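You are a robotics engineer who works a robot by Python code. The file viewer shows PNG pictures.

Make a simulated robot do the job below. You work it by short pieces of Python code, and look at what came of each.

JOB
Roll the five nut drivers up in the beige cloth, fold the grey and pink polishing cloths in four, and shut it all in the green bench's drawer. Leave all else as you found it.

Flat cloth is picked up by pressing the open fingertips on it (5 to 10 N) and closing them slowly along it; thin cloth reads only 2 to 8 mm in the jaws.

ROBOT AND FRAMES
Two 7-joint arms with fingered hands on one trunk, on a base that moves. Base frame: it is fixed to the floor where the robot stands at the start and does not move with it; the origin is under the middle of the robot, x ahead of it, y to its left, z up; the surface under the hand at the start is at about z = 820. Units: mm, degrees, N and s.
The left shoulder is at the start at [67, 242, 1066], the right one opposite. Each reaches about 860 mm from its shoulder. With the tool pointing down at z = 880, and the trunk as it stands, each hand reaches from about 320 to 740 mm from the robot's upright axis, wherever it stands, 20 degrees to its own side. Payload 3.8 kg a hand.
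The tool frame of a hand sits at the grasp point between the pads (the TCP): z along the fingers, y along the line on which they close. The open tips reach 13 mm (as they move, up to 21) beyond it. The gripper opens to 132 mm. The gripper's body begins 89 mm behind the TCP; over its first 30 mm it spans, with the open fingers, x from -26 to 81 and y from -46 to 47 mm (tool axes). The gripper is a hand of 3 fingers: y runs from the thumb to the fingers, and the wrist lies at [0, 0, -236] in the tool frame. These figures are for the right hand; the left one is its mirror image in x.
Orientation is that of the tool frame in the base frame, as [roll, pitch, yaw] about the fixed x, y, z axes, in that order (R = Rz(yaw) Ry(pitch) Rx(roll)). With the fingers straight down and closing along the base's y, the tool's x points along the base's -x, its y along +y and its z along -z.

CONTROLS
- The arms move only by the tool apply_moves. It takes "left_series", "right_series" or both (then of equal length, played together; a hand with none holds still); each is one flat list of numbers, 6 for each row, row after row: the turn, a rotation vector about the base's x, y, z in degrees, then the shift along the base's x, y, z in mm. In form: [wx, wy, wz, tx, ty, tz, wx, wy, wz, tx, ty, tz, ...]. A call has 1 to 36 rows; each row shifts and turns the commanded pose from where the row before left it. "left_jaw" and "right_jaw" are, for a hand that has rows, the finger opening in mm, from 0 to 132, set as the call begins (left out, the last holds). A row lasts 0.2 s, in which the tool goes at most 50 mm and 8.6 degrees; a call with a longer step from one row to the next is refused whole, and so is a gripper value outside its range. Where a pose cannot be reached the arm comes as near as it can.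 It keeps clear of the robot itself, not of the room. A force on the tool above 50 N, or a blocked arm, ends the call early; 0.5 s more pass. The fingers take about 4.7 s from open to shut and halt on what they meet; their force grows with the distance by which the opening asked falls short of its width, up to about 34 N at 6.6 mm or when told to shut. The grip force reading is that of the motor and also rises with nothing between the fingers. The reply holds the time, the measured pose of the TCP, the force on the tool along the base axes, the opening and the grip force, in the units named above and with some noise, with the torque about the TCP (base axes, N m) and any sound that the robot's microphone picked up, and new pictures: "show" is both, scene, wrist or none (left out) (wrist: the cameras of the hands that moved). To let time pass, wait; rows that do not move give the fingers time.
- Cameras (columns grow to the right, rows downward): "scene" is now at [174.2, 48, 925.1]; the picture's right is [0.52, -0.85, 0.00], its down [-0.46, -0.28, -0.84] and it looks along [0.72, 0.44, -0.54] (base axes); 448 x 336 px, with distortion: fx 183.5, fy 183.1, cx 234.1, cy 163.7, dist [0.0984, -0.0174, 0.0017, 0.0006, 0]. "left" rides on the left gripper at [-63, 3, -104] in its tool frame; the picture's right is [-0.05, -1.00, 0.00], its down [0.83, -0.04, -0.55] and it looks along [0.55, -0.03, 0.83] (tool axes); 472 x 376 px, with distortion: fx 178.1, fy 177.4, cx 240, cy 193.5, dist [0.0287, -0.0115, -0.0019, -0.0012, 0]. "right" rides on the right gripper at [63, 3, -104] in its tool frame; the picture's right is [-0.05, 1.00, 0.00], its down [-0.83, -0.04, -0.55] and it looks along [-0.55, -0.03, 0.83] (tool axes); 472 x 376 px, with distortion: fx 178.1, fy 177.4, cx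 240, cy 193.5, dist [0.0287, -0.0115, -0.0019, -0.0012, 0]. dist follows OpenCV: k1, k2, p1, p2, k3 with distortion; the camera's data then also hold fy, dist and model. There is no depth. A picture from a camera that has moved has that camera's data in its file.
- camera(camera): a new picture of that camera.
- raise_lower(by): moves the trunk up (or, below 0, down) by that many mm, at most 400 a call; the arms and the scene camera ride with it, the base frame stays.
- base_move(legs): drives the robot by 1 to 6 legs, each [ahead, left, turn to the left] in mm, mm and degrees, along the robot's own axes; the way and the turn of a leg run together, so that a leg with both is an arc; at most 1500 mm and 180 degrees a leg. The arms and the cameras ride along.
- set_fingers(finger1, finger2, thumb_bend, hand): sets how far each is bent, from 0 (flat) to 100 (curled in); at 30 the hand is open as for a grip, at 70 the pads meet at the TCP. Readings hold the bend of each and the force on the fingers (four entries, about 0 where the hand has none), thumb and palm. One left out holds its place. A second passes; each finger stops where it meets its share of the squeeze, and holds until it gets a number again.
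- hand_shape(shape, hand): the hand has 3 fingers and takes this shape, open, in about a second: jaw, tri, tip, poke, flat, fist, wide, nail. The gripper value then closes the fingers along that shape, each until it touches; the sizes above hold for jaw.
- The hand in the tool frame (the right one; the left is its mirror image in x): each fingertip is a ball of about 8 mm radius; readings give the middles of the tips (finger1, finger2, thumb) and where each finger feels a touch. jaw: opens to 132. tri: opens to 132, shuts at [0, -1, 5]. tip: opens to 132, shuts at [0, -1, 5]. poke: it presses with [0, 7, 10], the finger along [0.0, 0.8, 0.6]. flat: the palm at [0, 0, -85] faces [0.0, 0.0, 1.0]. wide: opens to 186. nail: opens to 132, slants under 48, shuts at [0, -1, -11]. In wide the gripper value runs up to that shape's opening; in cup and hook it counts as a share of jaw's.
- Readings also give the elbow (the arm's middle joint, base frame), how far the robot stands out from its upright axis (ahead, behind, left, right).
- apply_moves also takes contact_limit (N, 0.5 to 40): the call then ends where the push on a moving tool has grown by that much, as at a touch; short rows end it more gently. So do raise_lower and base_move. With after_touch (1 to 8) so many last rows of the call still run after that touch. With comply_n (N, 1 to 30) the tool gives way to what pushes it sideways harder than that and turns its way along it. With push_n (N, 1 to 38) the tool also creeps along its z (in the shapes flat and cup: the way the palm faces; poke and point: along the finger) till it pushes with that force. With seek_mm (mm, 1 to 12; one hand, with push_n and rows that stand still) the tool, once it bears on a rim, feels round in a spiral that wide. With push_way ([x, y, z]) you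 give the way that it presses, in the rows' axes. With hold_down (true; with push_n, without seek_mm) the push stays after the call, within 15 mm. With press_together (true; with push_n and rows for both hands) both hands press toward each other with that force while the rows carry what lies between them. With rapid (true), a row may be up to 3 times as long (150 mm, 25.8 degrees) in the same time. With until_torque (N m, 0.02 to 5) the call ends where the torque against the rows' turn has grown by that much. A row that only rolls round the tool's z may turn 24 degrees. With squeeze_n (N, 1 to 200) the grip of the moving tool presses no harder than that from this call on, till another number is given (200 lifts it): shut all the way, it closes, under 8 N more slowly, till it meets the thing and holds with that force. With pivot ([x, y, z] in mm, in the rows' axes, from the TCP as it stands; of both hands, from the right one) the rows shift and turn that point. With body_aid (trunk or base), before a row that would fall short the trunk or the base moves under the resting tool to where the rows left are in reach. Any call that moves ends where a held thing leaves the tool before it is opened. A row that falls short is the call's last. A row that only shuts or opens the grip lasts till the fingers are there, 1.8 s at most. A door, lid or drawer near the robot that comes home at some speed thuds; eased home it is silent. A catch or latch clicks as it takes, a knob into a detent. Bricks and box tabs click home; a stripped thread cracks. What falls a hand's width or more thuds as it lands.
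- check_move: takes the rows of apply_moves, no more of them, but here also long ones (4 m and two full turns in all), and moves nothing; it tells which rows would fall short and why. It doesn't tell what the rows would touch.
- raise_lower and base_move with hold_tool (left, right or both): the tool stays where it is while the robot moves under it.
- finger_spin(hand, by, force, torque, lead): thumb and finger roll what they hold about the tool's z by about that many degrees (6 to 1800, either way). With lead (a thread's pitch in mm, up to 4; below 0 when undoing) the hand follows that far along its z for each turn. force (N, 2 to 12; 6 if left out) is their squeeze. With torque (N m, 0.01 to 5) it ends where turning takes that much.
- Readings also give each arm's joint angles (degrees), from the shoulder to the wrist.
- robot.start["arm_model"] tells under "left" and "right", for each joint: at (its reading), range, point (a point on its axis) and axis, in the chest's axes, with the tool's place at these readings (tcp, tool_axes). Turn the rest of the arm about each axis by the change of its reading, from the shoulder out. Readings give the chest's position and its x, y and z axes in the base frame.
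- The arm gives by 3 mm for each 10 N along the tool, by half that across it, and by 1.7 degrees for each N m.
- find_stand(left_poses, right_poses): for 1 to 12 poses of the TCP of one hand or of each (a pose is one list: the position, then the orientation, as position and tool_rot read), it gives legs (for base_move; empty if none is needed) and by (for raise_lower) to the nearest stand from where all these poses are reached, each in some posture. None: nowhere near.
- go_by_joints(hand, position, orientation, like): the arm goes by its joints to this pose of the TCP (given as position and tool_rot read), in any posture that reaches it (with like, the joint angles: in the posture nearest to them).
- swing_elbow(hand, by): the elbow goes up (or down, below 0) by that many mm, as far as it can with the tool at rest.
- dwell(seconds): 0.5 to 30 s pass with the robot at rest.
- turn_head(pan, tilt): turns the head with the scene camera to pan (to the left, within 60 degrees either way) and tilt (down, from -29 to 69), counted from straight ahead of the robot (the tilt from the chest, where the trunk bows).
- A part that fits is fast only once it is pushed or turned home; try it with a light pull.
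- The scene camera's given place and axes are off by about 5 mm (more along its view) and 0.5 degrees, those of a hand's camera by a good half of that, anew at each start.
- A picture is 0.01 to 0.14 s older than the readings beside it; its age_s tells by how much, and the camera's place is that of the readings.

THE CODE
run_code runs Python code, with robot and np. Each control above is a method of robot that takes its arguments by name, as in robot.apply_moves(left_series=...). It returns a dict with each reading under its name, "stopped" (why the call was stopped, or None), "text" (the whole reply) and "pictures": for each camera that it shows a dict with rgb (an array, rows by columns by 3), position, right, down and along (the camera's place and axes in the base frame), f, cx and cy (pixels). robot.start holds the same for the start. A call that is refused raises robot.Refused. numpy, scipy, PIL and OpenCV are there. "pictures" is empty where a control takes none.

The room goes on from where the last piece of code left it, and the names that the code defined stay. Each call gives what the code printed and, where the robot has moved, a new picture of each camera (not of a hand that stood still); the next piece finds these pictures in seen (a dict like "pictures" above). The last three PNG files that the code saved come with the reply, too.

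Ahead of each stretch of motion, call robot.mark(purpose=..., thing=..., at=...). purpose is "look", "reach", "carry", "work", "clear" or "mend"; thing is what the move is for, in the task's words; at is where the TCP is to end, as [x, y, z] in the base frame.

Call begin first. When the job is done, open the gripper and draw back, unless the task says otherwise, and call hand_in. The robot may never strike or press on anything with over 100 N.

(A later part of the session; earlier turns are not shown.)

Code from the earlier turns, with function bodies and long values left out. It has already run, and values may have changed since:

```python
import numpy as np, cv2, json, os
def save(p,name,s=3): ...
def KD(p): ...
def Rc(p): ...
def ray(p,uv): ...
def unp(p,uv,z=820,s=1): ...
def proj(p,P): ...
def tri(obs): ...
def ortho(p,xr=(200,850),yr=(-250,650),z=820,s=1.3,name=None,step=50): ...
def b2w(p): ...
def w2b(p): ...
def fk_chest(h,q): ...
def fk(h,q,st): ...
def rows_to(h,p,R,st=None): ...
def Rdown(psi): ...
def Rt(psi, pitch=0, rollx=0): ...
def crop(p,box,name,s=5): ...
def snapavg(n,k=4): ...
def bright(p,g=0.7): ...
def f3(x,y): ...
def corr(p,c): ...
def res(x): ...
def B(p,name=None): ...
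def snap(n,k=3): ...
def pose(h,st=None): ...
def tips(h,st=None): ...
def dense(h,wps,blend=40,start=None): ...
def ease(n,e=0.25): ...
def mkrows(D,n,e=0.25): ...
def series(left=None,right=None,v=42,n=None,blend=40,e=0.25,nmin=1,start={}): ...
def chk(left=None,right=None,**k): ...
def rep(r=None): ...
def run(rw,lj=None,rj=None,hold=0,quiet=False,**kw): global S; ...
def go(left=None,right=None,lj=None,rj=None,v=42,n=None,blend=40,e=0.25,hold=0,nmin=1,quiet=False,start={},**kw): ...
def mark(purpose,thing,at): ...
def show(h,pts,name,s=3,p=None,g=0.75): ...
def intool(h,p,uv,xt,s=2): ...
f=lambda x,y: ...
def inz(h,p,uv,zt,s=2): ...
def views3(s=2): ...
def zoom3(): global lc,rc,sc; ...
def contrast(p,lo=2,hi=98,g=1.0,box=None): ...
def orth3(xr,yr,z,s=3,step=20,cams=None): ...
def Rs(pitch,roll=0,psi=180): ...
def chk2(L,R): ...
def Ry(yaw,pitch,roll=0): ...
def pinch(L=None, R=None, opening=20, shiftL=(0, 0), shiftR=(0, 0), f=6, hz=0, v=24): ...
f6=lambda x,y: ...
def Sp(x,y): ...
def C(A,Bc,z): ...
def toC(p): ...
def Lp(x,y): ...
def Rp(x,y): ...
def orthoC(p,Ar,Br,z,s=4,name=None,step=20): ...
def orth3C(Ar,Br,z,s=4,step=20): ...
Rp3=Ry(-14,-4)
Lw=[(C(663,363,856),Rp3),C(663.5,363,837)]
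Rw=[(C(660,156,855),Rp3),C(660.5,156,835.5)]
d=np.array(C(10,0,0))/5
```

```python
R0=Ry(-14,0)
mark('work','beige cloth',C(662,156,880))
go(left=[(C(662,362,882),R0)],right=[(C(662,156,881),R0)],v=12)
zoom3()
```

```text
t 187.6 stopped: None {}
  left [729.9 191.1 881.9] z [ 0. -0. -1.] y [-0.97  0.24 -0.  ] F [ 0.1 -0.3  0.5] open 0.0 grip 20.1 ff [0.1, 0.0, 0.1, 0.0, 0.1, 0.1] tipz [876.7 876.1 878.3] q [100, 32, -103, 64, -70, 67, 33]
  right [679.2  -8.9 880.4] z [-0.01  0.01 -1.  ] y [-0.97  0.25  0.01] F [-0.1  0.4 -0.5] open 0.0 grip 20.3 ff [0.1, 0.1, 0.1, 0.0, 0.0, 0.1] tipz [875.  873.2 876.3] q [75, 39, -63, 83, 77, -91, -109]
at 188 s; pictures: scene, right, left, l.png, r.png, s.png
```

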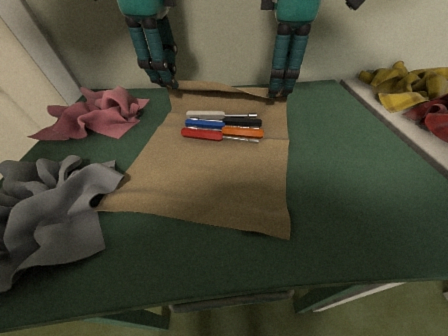

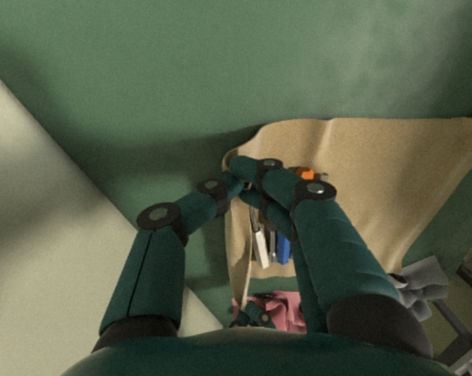

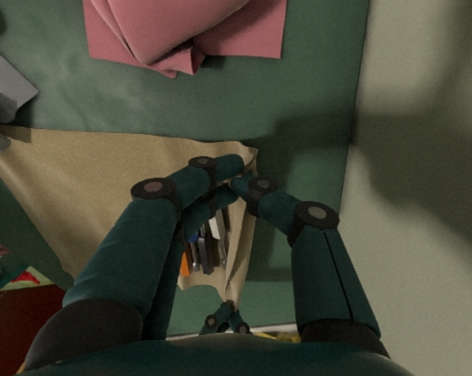

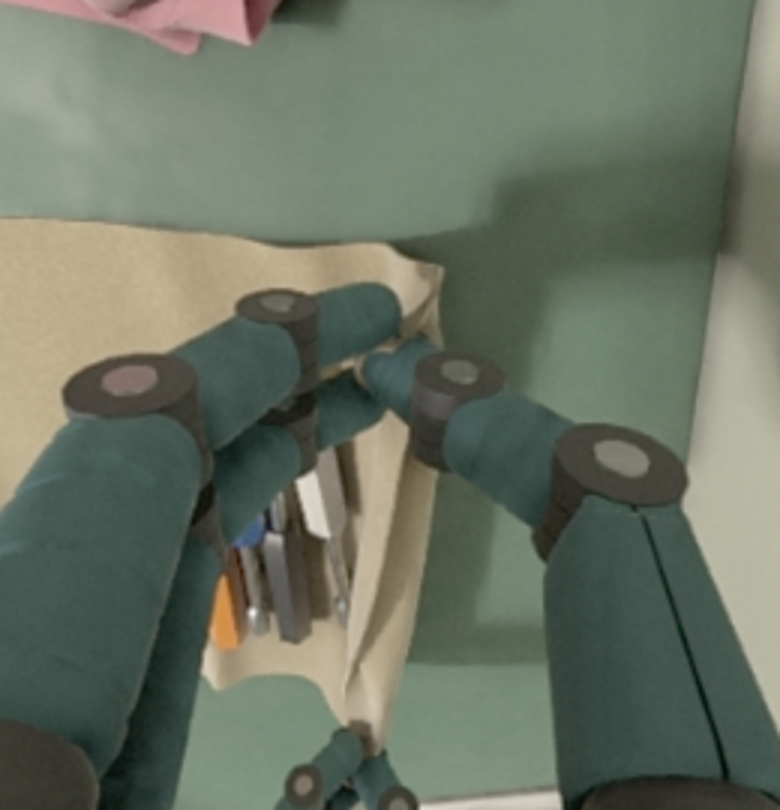

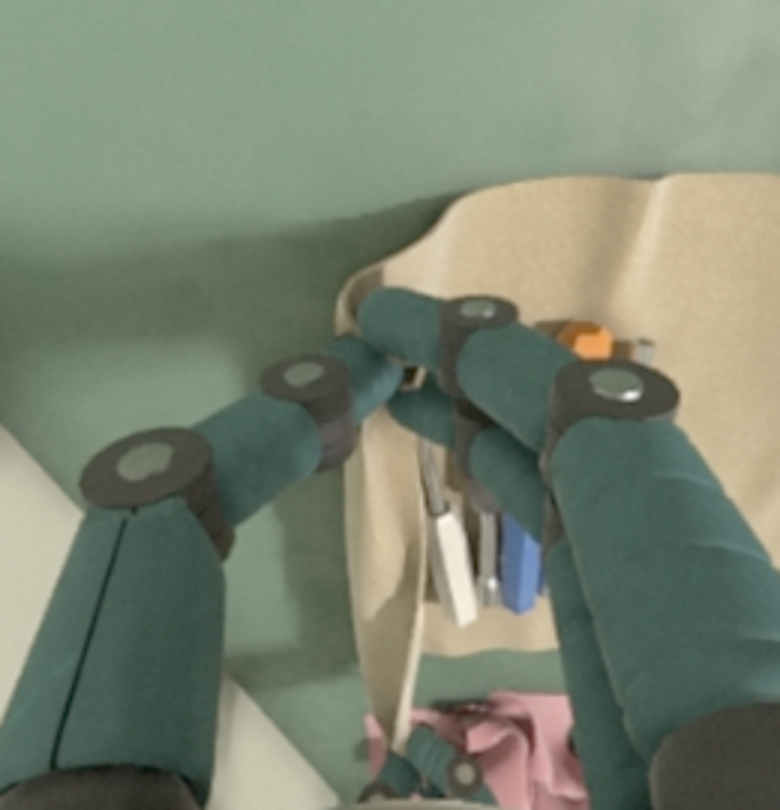

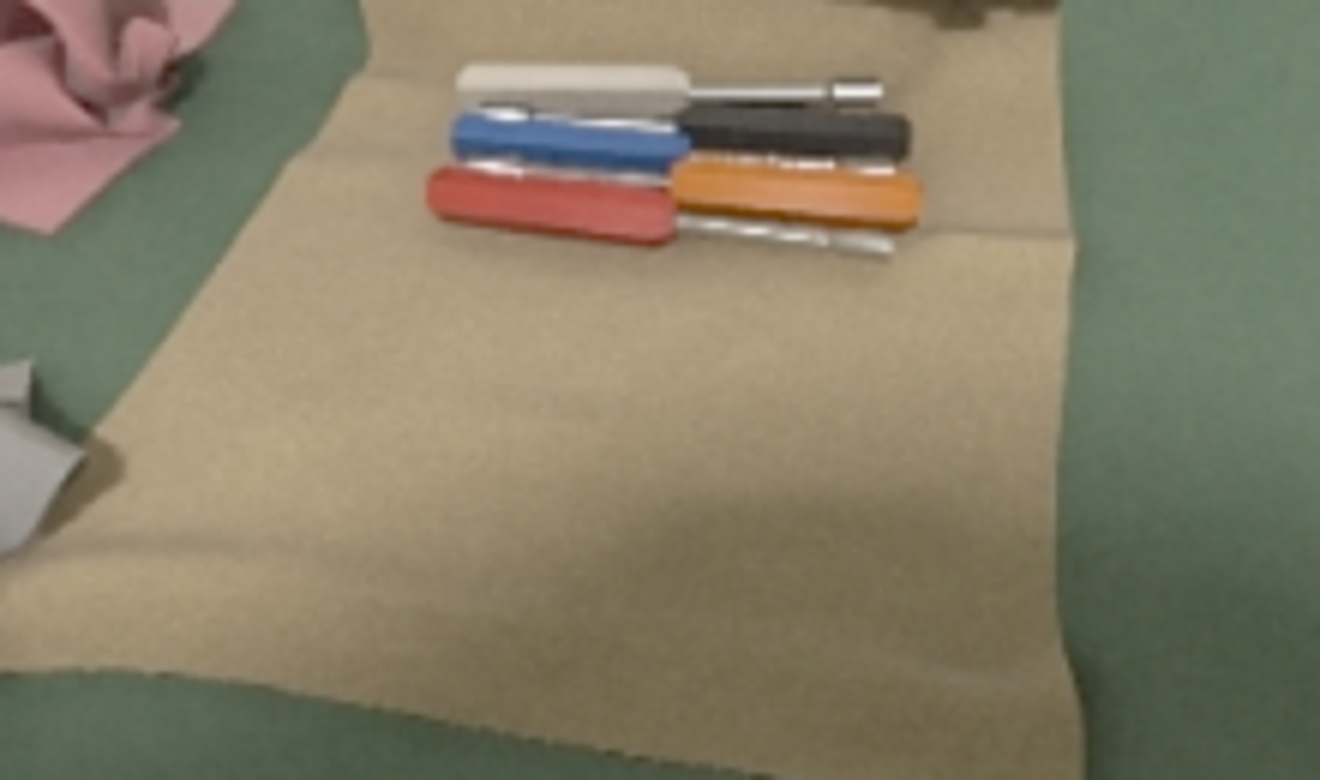

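```python
mark('work','beige cloth',C(640,156,918))
go(left=[C(640,362,919)],right=[C(640,156,918)],v=9)
lc=snap('left',4);rc=snap('right',4);sc=snap('scene',4)
crop(bright(lc,.6),(130,80,370,340),'l.png',3);crop(bright(rc,.6),(110,80,350,340),'r.png',3);crop(bright(sc,.6),(150,60,310,175),'s.png',8)
```

```text
t 189.3 stopped: None {}
  left [708.9 196.1 919.3] z [ 0. -0. -1.] y [-0.97  0.24 -0.  ] F [ 0.5 -0.3  0.1] open 0.0 grip 20.1 ff [0.0, 0.0, 0.1, 0.0, 0.1, 0.0] tipz [914.1 913.5 915.7] q [104, 37, -103, 74, -70, 68, 38]
  right [658.9  -3.6 918.6] z [-0.01  0.01 -1.  ] y [-0.97  0.25  0.01] F [-0.1  0.3 -0.5] open 0.0 grip 20.5 ff [0.0, 0.0, 0.0, 0.0, 0.1, 0.0] tipz [913.2 911.4 914.5] q [77, 41, -60, 90, 80, -95, -104]
at 190 s; pictures: scene, right, left, l.png, r.png, s.png
```

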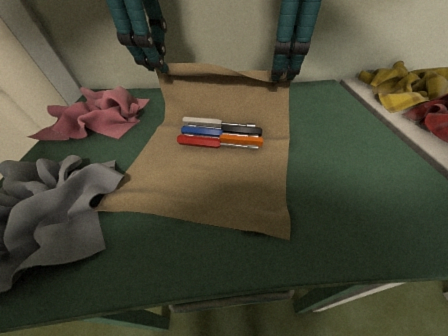

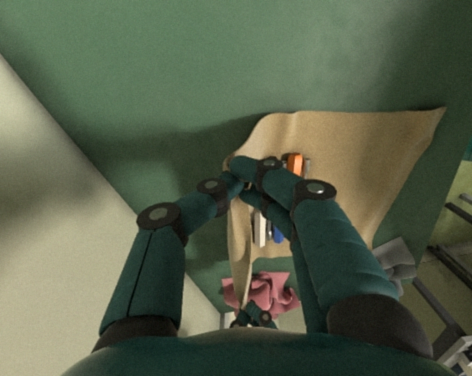

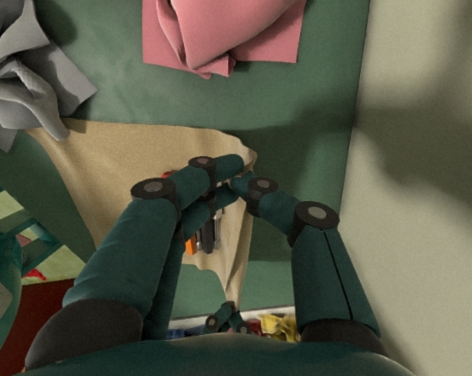

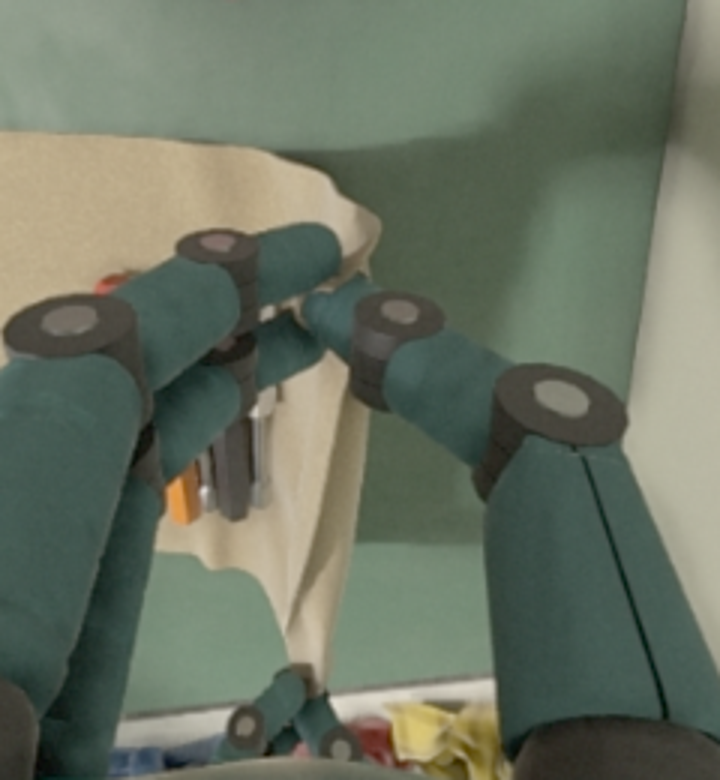

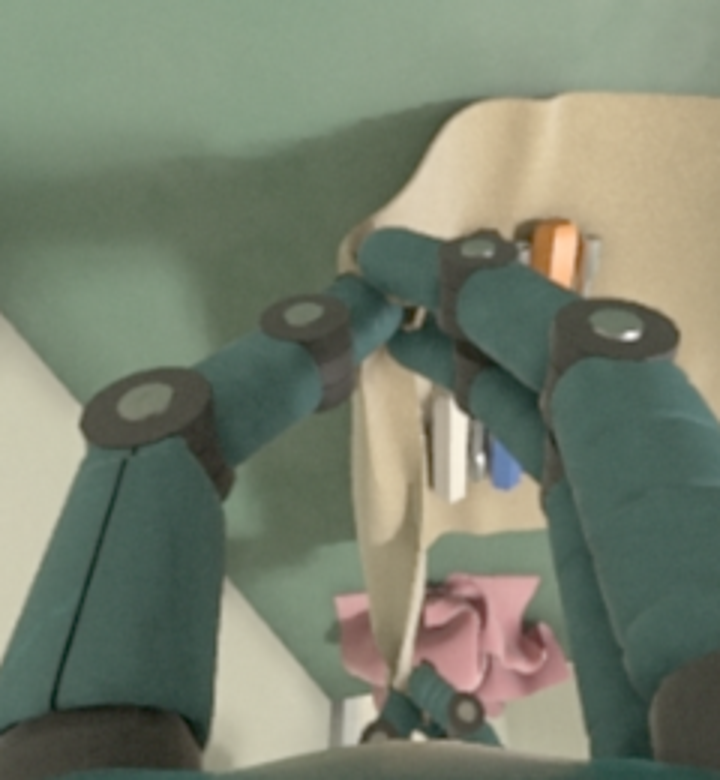

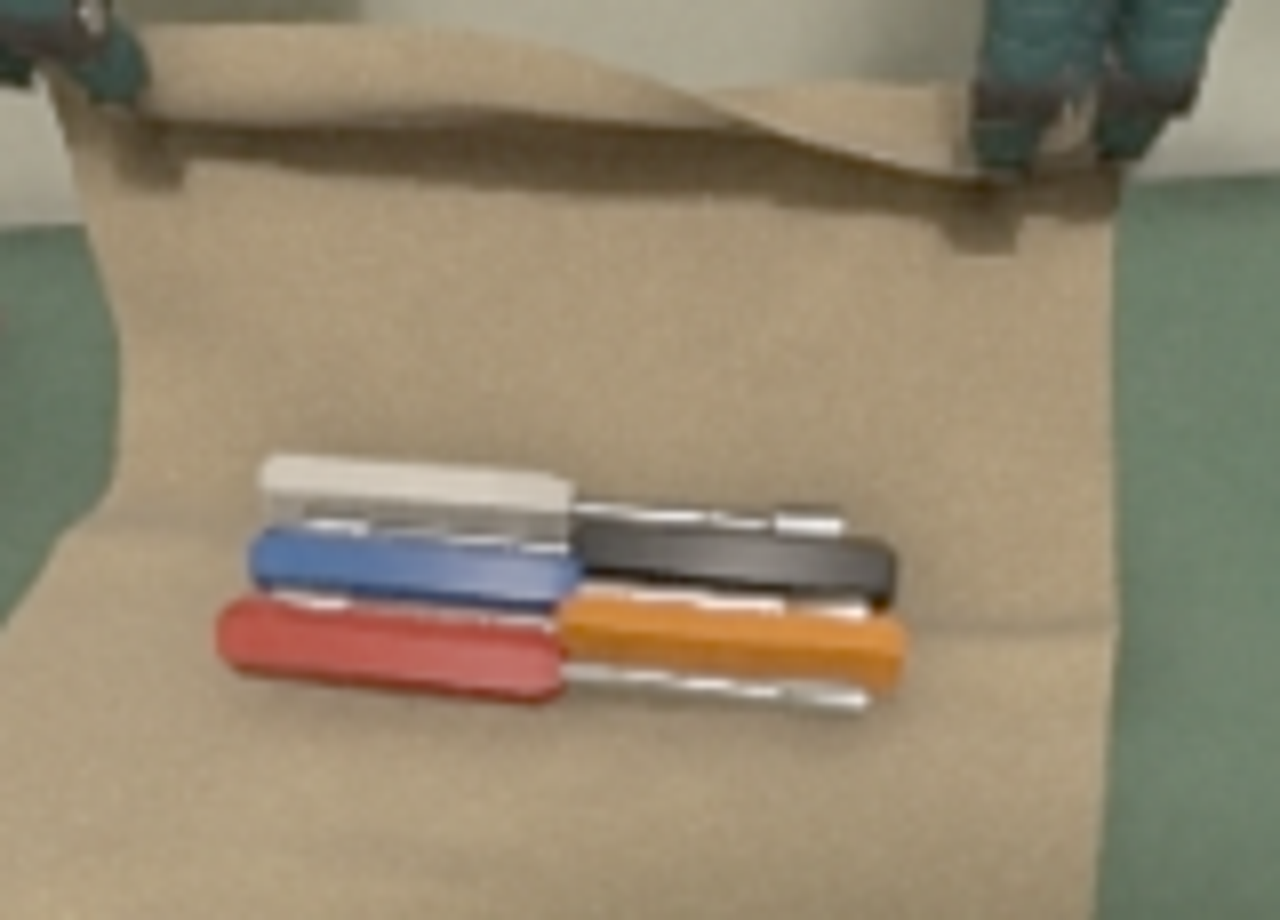

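```python
def Sp2(x,y): return (sc,(150+(x+.5)/8-.5,60+(y+.5)/8-.5),1)
def Lp3(x,y): return (lc,(130+(x+.5)/3-.5,80+(y+.5)/3-.5),1)
def Rp3_(x,y): return (rc,(110+(x+.5)/3-.5,80+(y+.5)/3-.5),1)
for n,o in dict(wend=[Rp3_(450,495),Sp2(262,485)],blueend=[Rp3_(507,482),Sp2(252,555)],orend=[Rp3_(555,230),Sp2(903,655),Lp3(183,520)],redsock=[Rp3_(591,243),Sp2(866,703)],wsock=[Lp3(261,503),Sp2(843,526)],blk=[Lp3(234,515),Sp2(893,570)],redend=[Lp3(112,285),Sp2(220,635)]).items():
    X,e=tri(o); print(n,toC(X).round(1),np.round(e,1))
orthoC(contrast(sc,g=.9),(390,720),(100,420),820,3,'o_s.png',20)
```

```text
wend [618.1 332.6 824.8] [1. 1.]
blueend [587.5 323.3 826.6] [2.1 2.1]
orend [574.8 175.4 828.5] [3.9 0.9 4. ]
redsock [562.8 182.2 825.3] [0.9 0.9]
wsock [614.7 191.6 830.6] [1.3 1.3]
blk [599.9 179.6 830. ] [1.9 1.9]
redend [557.5 321.2 829.6] [0.6 0.6]
at 190 s; pictures: o_s.png
```

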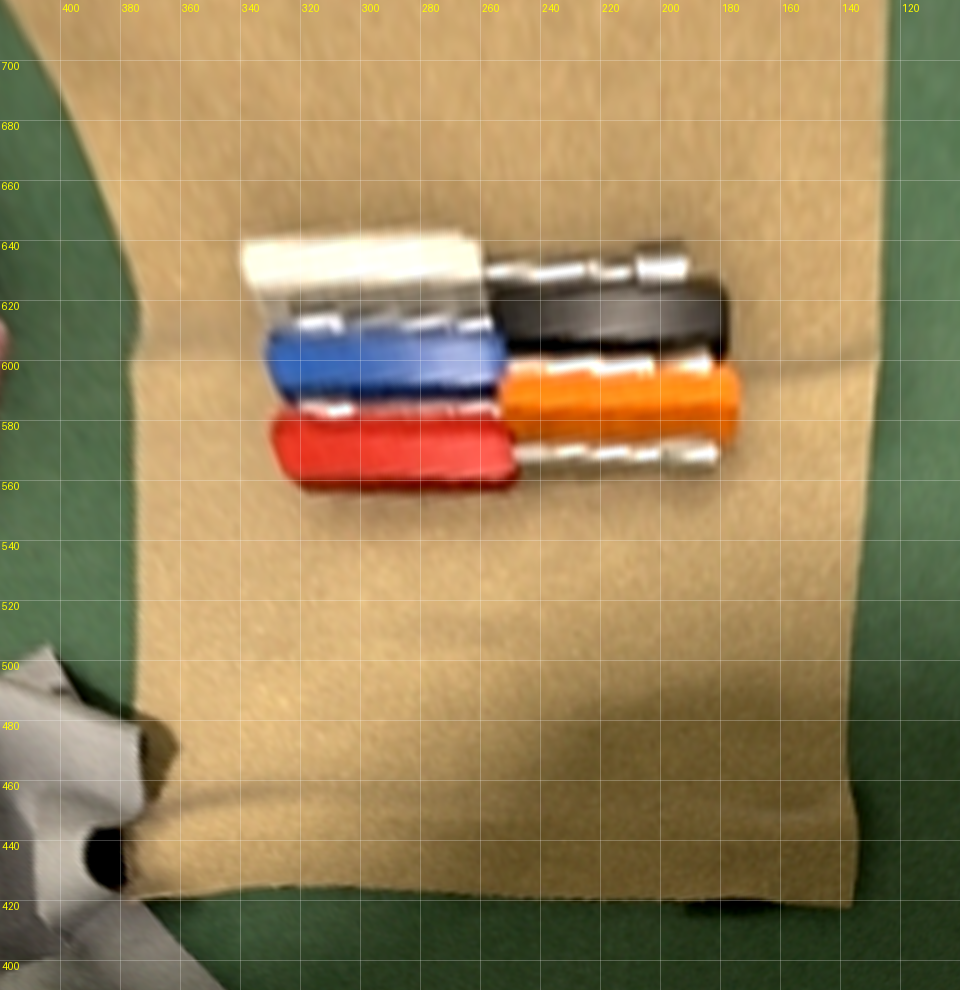

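```python
R20=Ry(-14,20)
Lw=[(C(634,362,885),Ry(-14,10)),(C(606,362,855),R20)];Rw=[(C(634,156,884),Ry(-14,10)),(C(606,156,854),R20)]
mark('work','beige cloth',C(606,156,854))
go(left=Lw,right=Rw,v=13,blend=25)
zoom3()
```

```text
t 192.0 stopped: None {}
  left [675.6 204.9 854.5] z [ 0.33 -0.08 -0.94] y [-0.91  0.23 -0.34] F [0.  0.1 0.1] open 0.0 grip 20.2 ff [0.0, 0.0, 0.1, 0.0, 0.0, 0.0] tipz [848.5 848.2 853.3] q [104, 44, -114, 102, -108, 44, 76]
  right [625.8   5.5 853.9] z [ 0.34 -0.09 -0.94] y [-0.91  0.22 -0.35] F [-0.1  0.9 -0.4] open 0.0 grip 20.0 ff [0.0, 0.0, 0.0, 0.1, 0.1, 0.1] tipz [848.7 845.5 852.7] q [70, 42, -71, 111, 51, -90, -84]
at 192 s; pictures: scene, right, left, l.png, r.png, s.png
```

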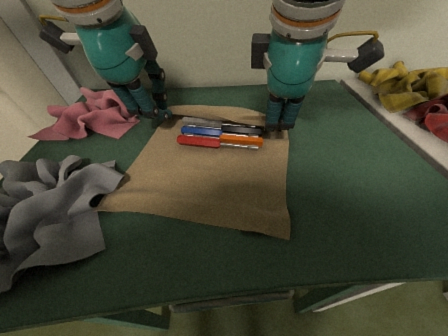

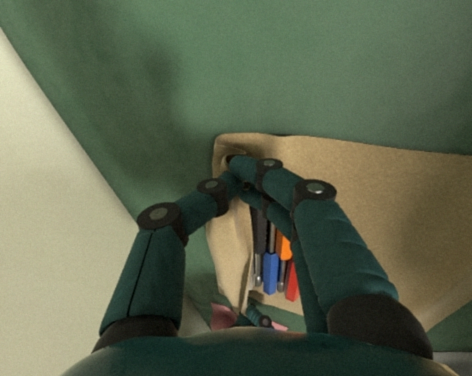

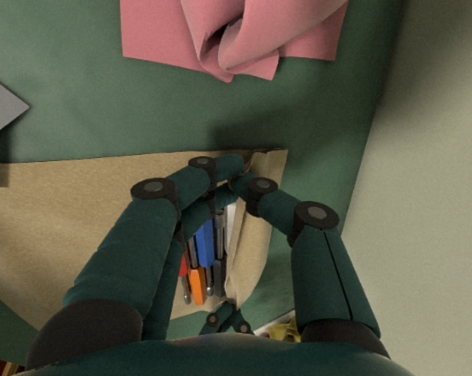

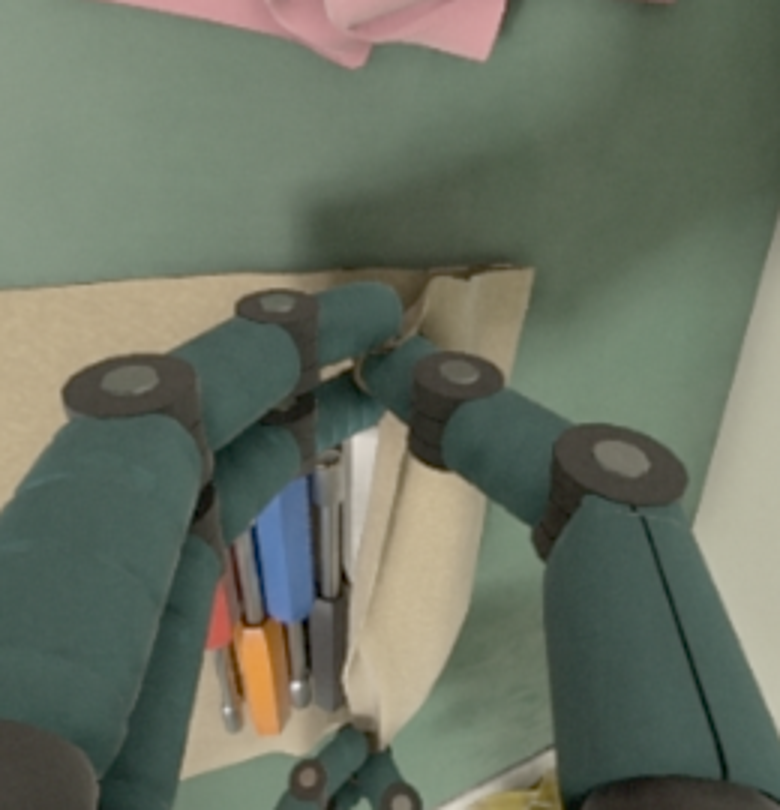

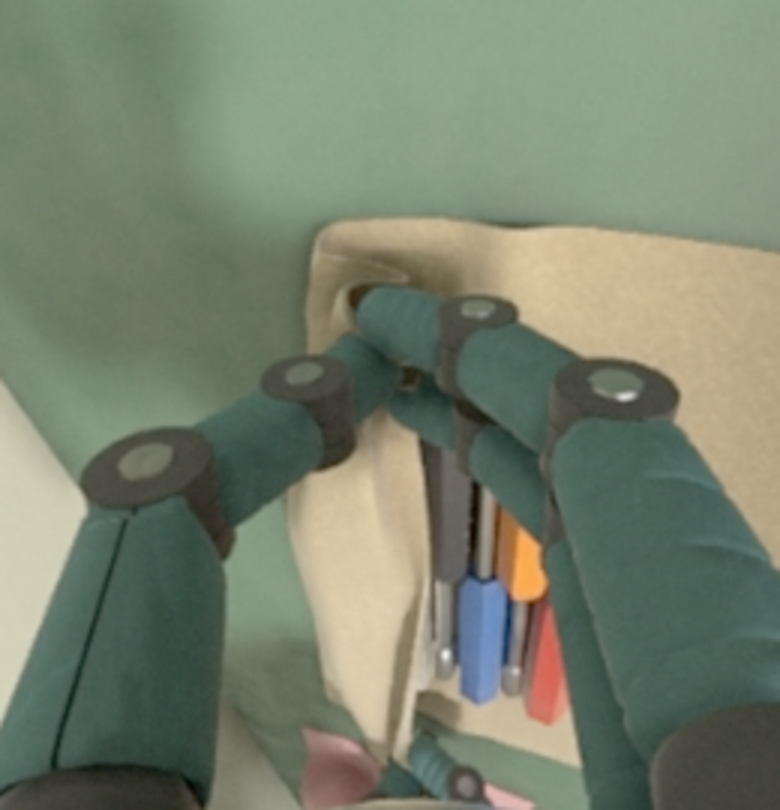

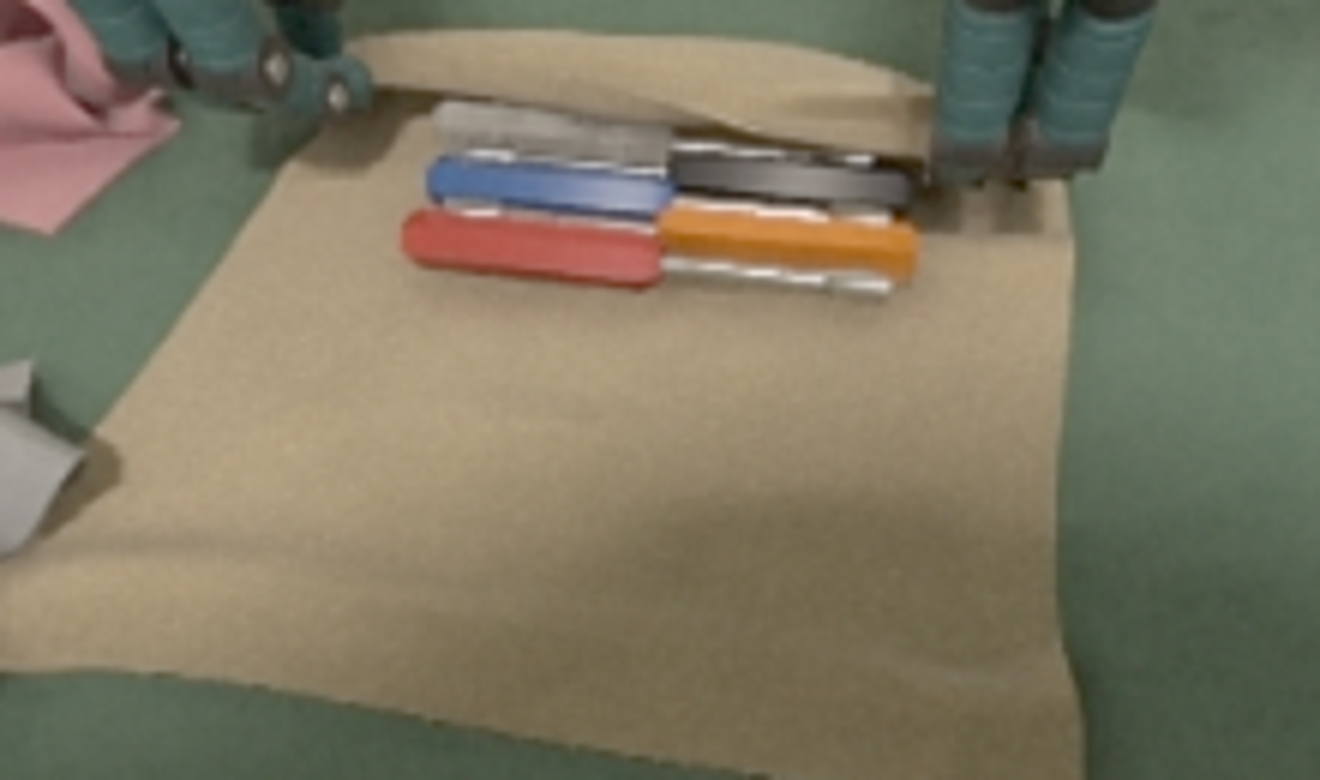

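```python
mark('work','beige cloth',C(570,156,854))
go(left=[C(570,363,855)],right=[C(570,155,854)],v=10)
zoom3()
```

```text
t 193.6 stopped: None {}
  left [640.6 214.8 855.4] z [ 0.33 -0.08 -0.94] y [-0.91  0.23 -0.34] F [ 0.1 -0.6  0.1] open 0.0 grip 20.1 ff [0.0, 0.1, 0.0, 0.0, 0.0, 0.0] tipz [849.4 849.1 854.2] q [104, 47, -115, 111, -114, 46, 83]
  right [590.6  11.9 853.3] z [ 0.33 -0.08 -0.94] y [-0.91  0.22 -0.35] F [ 0.3  1.4 -0.4] open 0.0 grip 20.3 ff [0.0, 0.0, 0.0, 0.1, 0.0, 0.1] tipz [848.1 844.9 852.1] q [69, 41, -72, 117, 50, -94, -78]
at 194 s; pictures: scene, right, left, l.png, r.png, s.png
```

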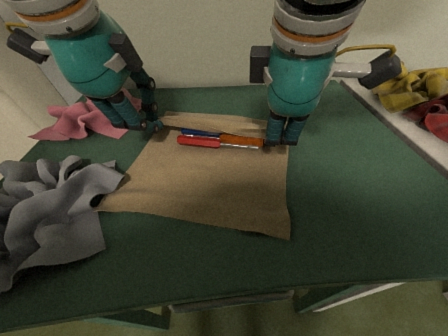

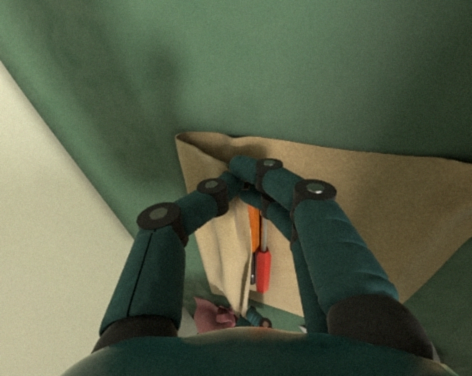

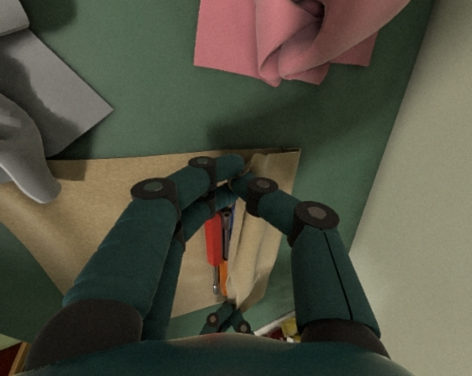

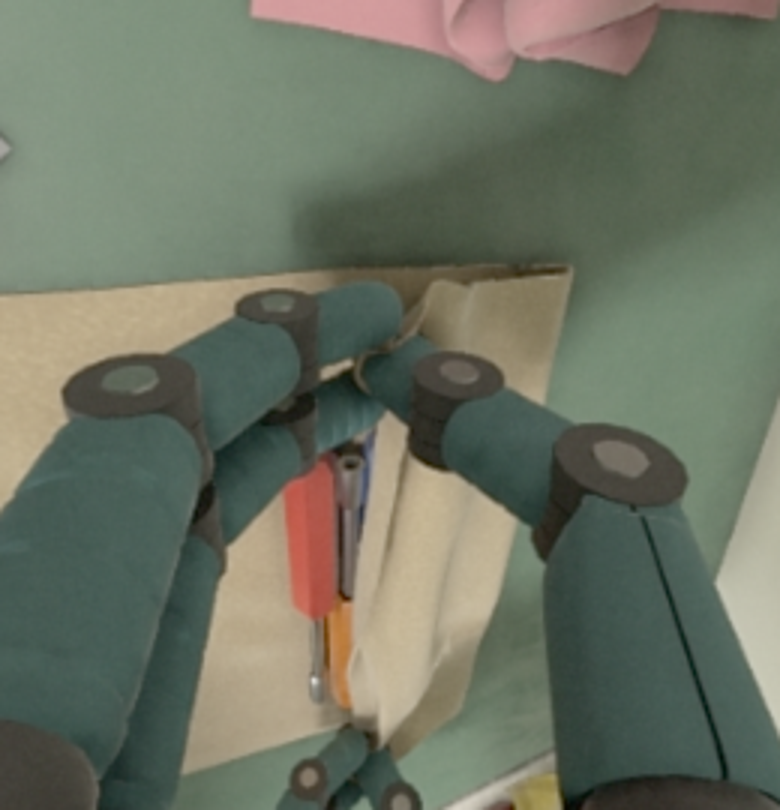

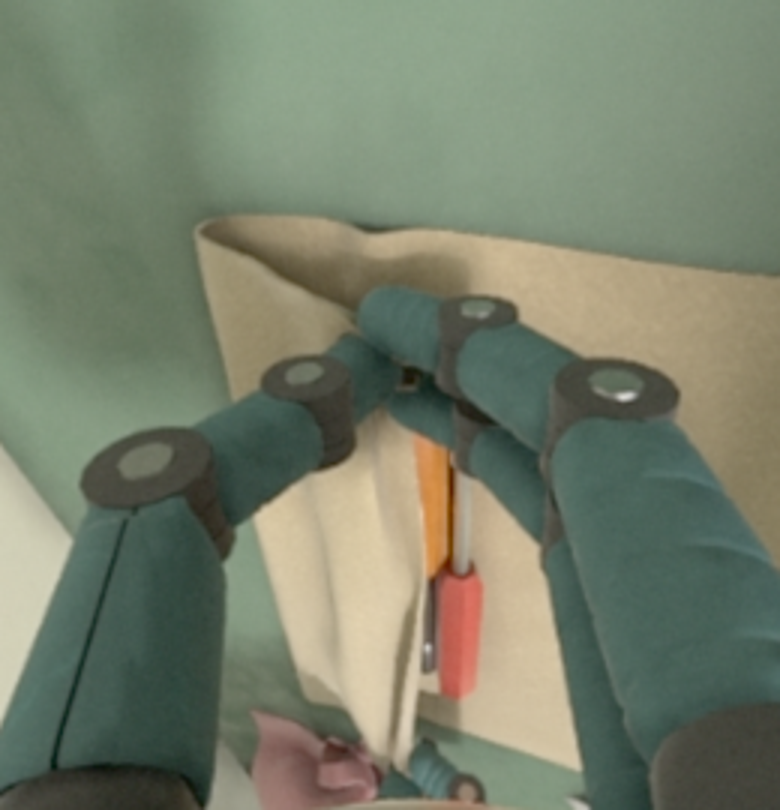

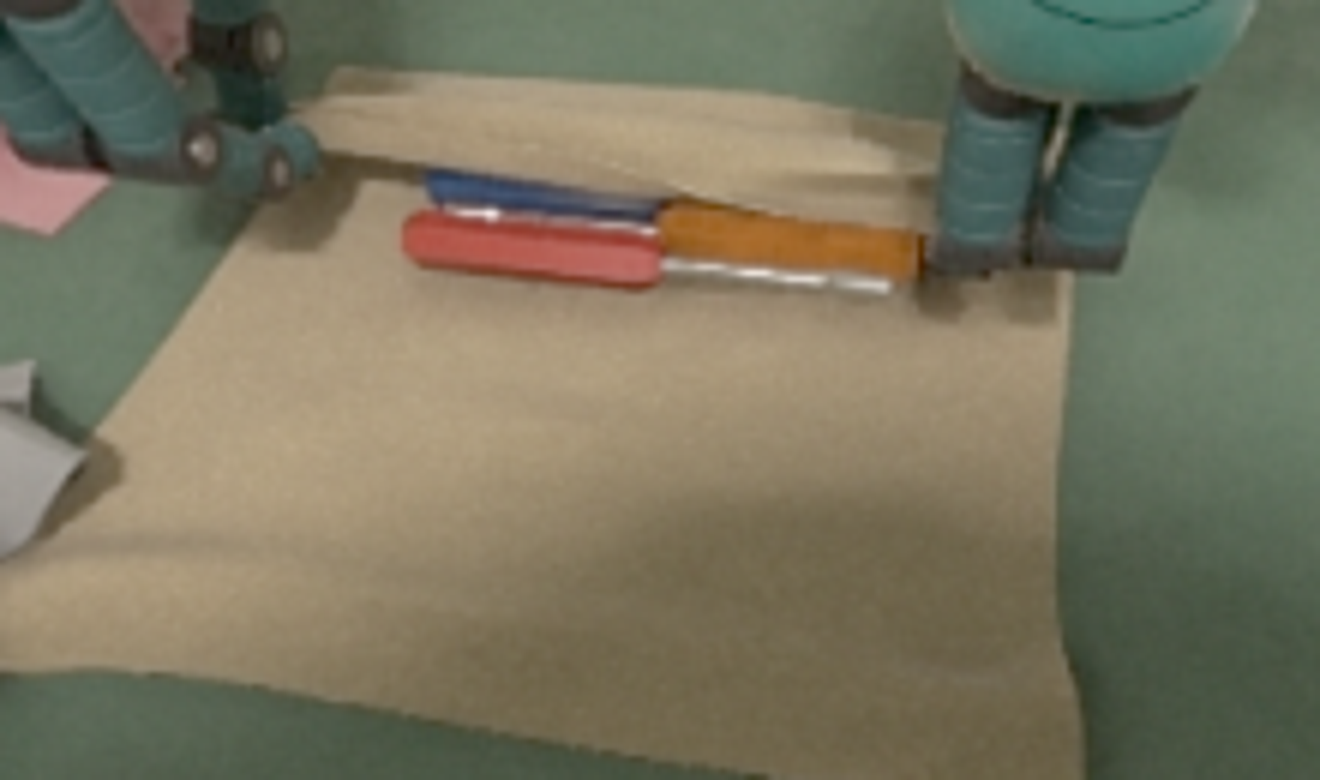

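```python
def Z(p,x,y): return (110+(x+.5)/3-.5,60+(y+.5)/3-.5)
print(toC(unp(lc,Z(lc,572,268),824)),toC(unp(rc,Z(rc,197,230),826)))
mark('clear','beige cloth',C(545,155,868))
go(left=[C(555,363,859)],right=[C(555,155,858)],lj=30,rj=30,n=5)
zoom3()
```

```text
[639.96 375.34 824.  ] [640.13 133.04 826.  ]
t 194.9 stopped: None {}
  left [626.  218.1 859.4] z [ 0.33 -0.08 -0.94] y [-0.91  0.23 -0.34] F [0.3 0.5 0.2] open 30.0 grip 0.0 ff [0.1, 0.1, 0.1, 0.0, 0.1, 0.1] tipz [847.5 846.3 864.1] q [104, 49, -115, 115, -116, 47, 86]
  right [576.   16.2 858.2] z [ 0.33 -0.08 -0.94] y [-0.91  0.22 -0.35] F [-0.2  0.2 -0.4] open 29.6 grip 0.1 ff [0.1, 0.0, 0.0, 0.1, 0.0, 0.0] tipz [845.5 845.3 862.4] q [69, 41, -72, 120, 50, -96, -76]
at 195 s; pictures: scene, right, left, l.png, r.png, s.png
```

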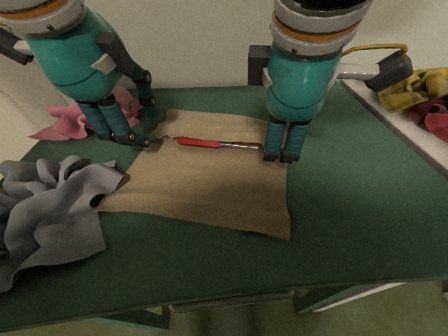

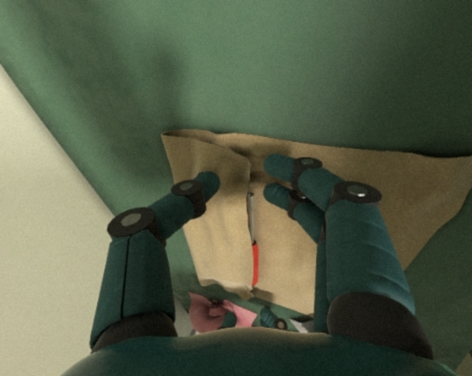

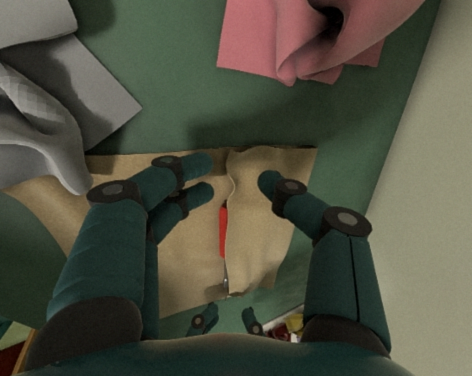

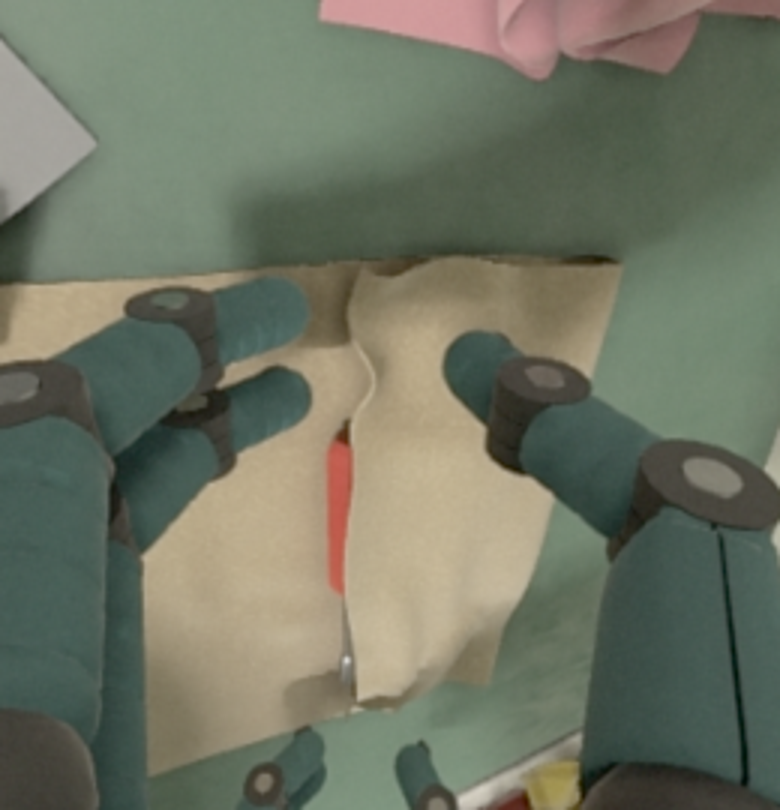

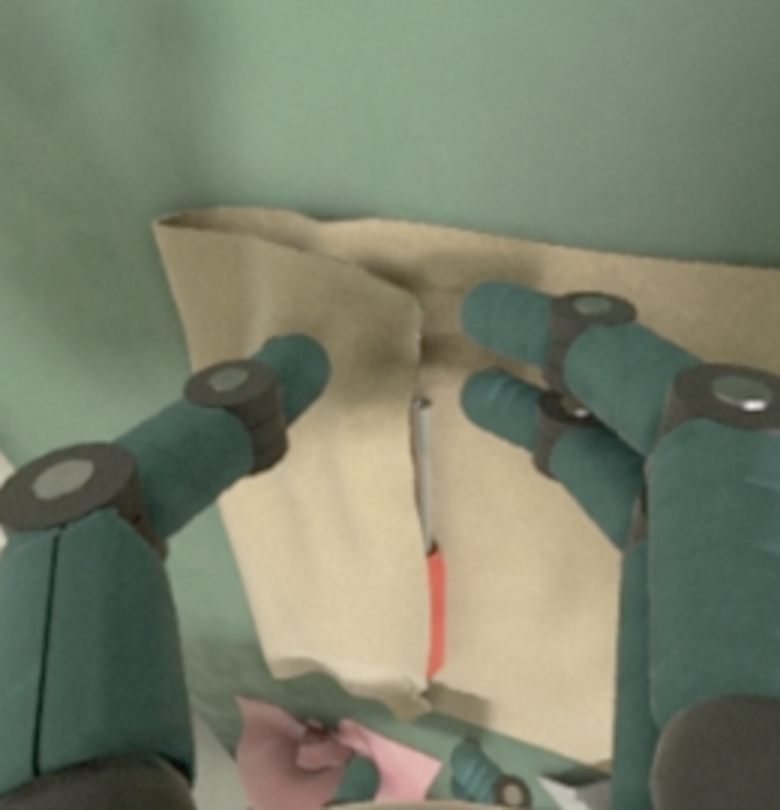

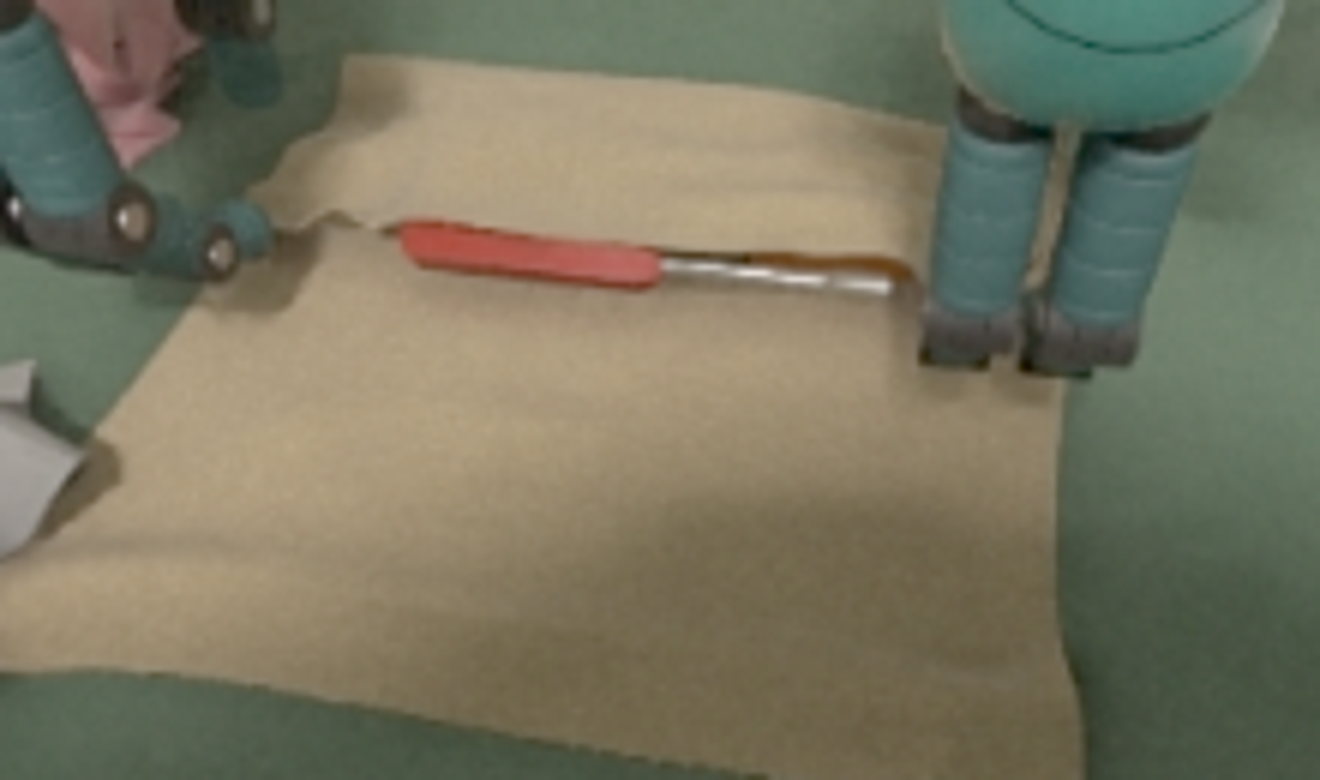

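```python
R0=Ry(-14,0)
Lw=[(C(520,348,880),Ry(-14,12)),(C(447,343,862),R0)];Rw=[(C(520,162,879),Ry(-14,12)),(C(445,168,861),R0)]
print(chk(Lw,Rw,v=30,blend=30))
mark('reach','beige cloth',C(445,168,834))
go(left=Lw,right=Rw,lj=18,rj=18,v=30,blend=30)
lc=snap('left',4);rc=snap('right',4);sc=snap('scene',4)
orth3C((380,680),(110,410),820,3)
```

```text
every row is in reach
t 196.4 stopped: None {}
  left [516.6 224.5 861.9] z [ 0.01  0.   -1.  ] y [-0.97  0.24 -0.01] F [ 0.5 -0.   0.2] open 18.5 grip 0.0 ff [0.0, 0.1, 0.0, 0.1, 0.1, 0.0] tipz [856.9 856.5 858.6] q [108, 48, -115, 122, -93, 52, 77]
  right [473.   56.  860.9] z [-0. -0. -1.] y [-0.97  0.24  0.  ] F [-0.1 -0.1 -0.1] open 17.8 grip 0.1 ff [0.0, 0.0, 0.1, 0.0, 0.0, 0.0] tipz [856.9 856.3 855.8] q [66, 36, -67, 123, 69, -98, -70]
at 196 s; pictures: scene, right, left, o_l.png, o_r.png, o_s.png
```

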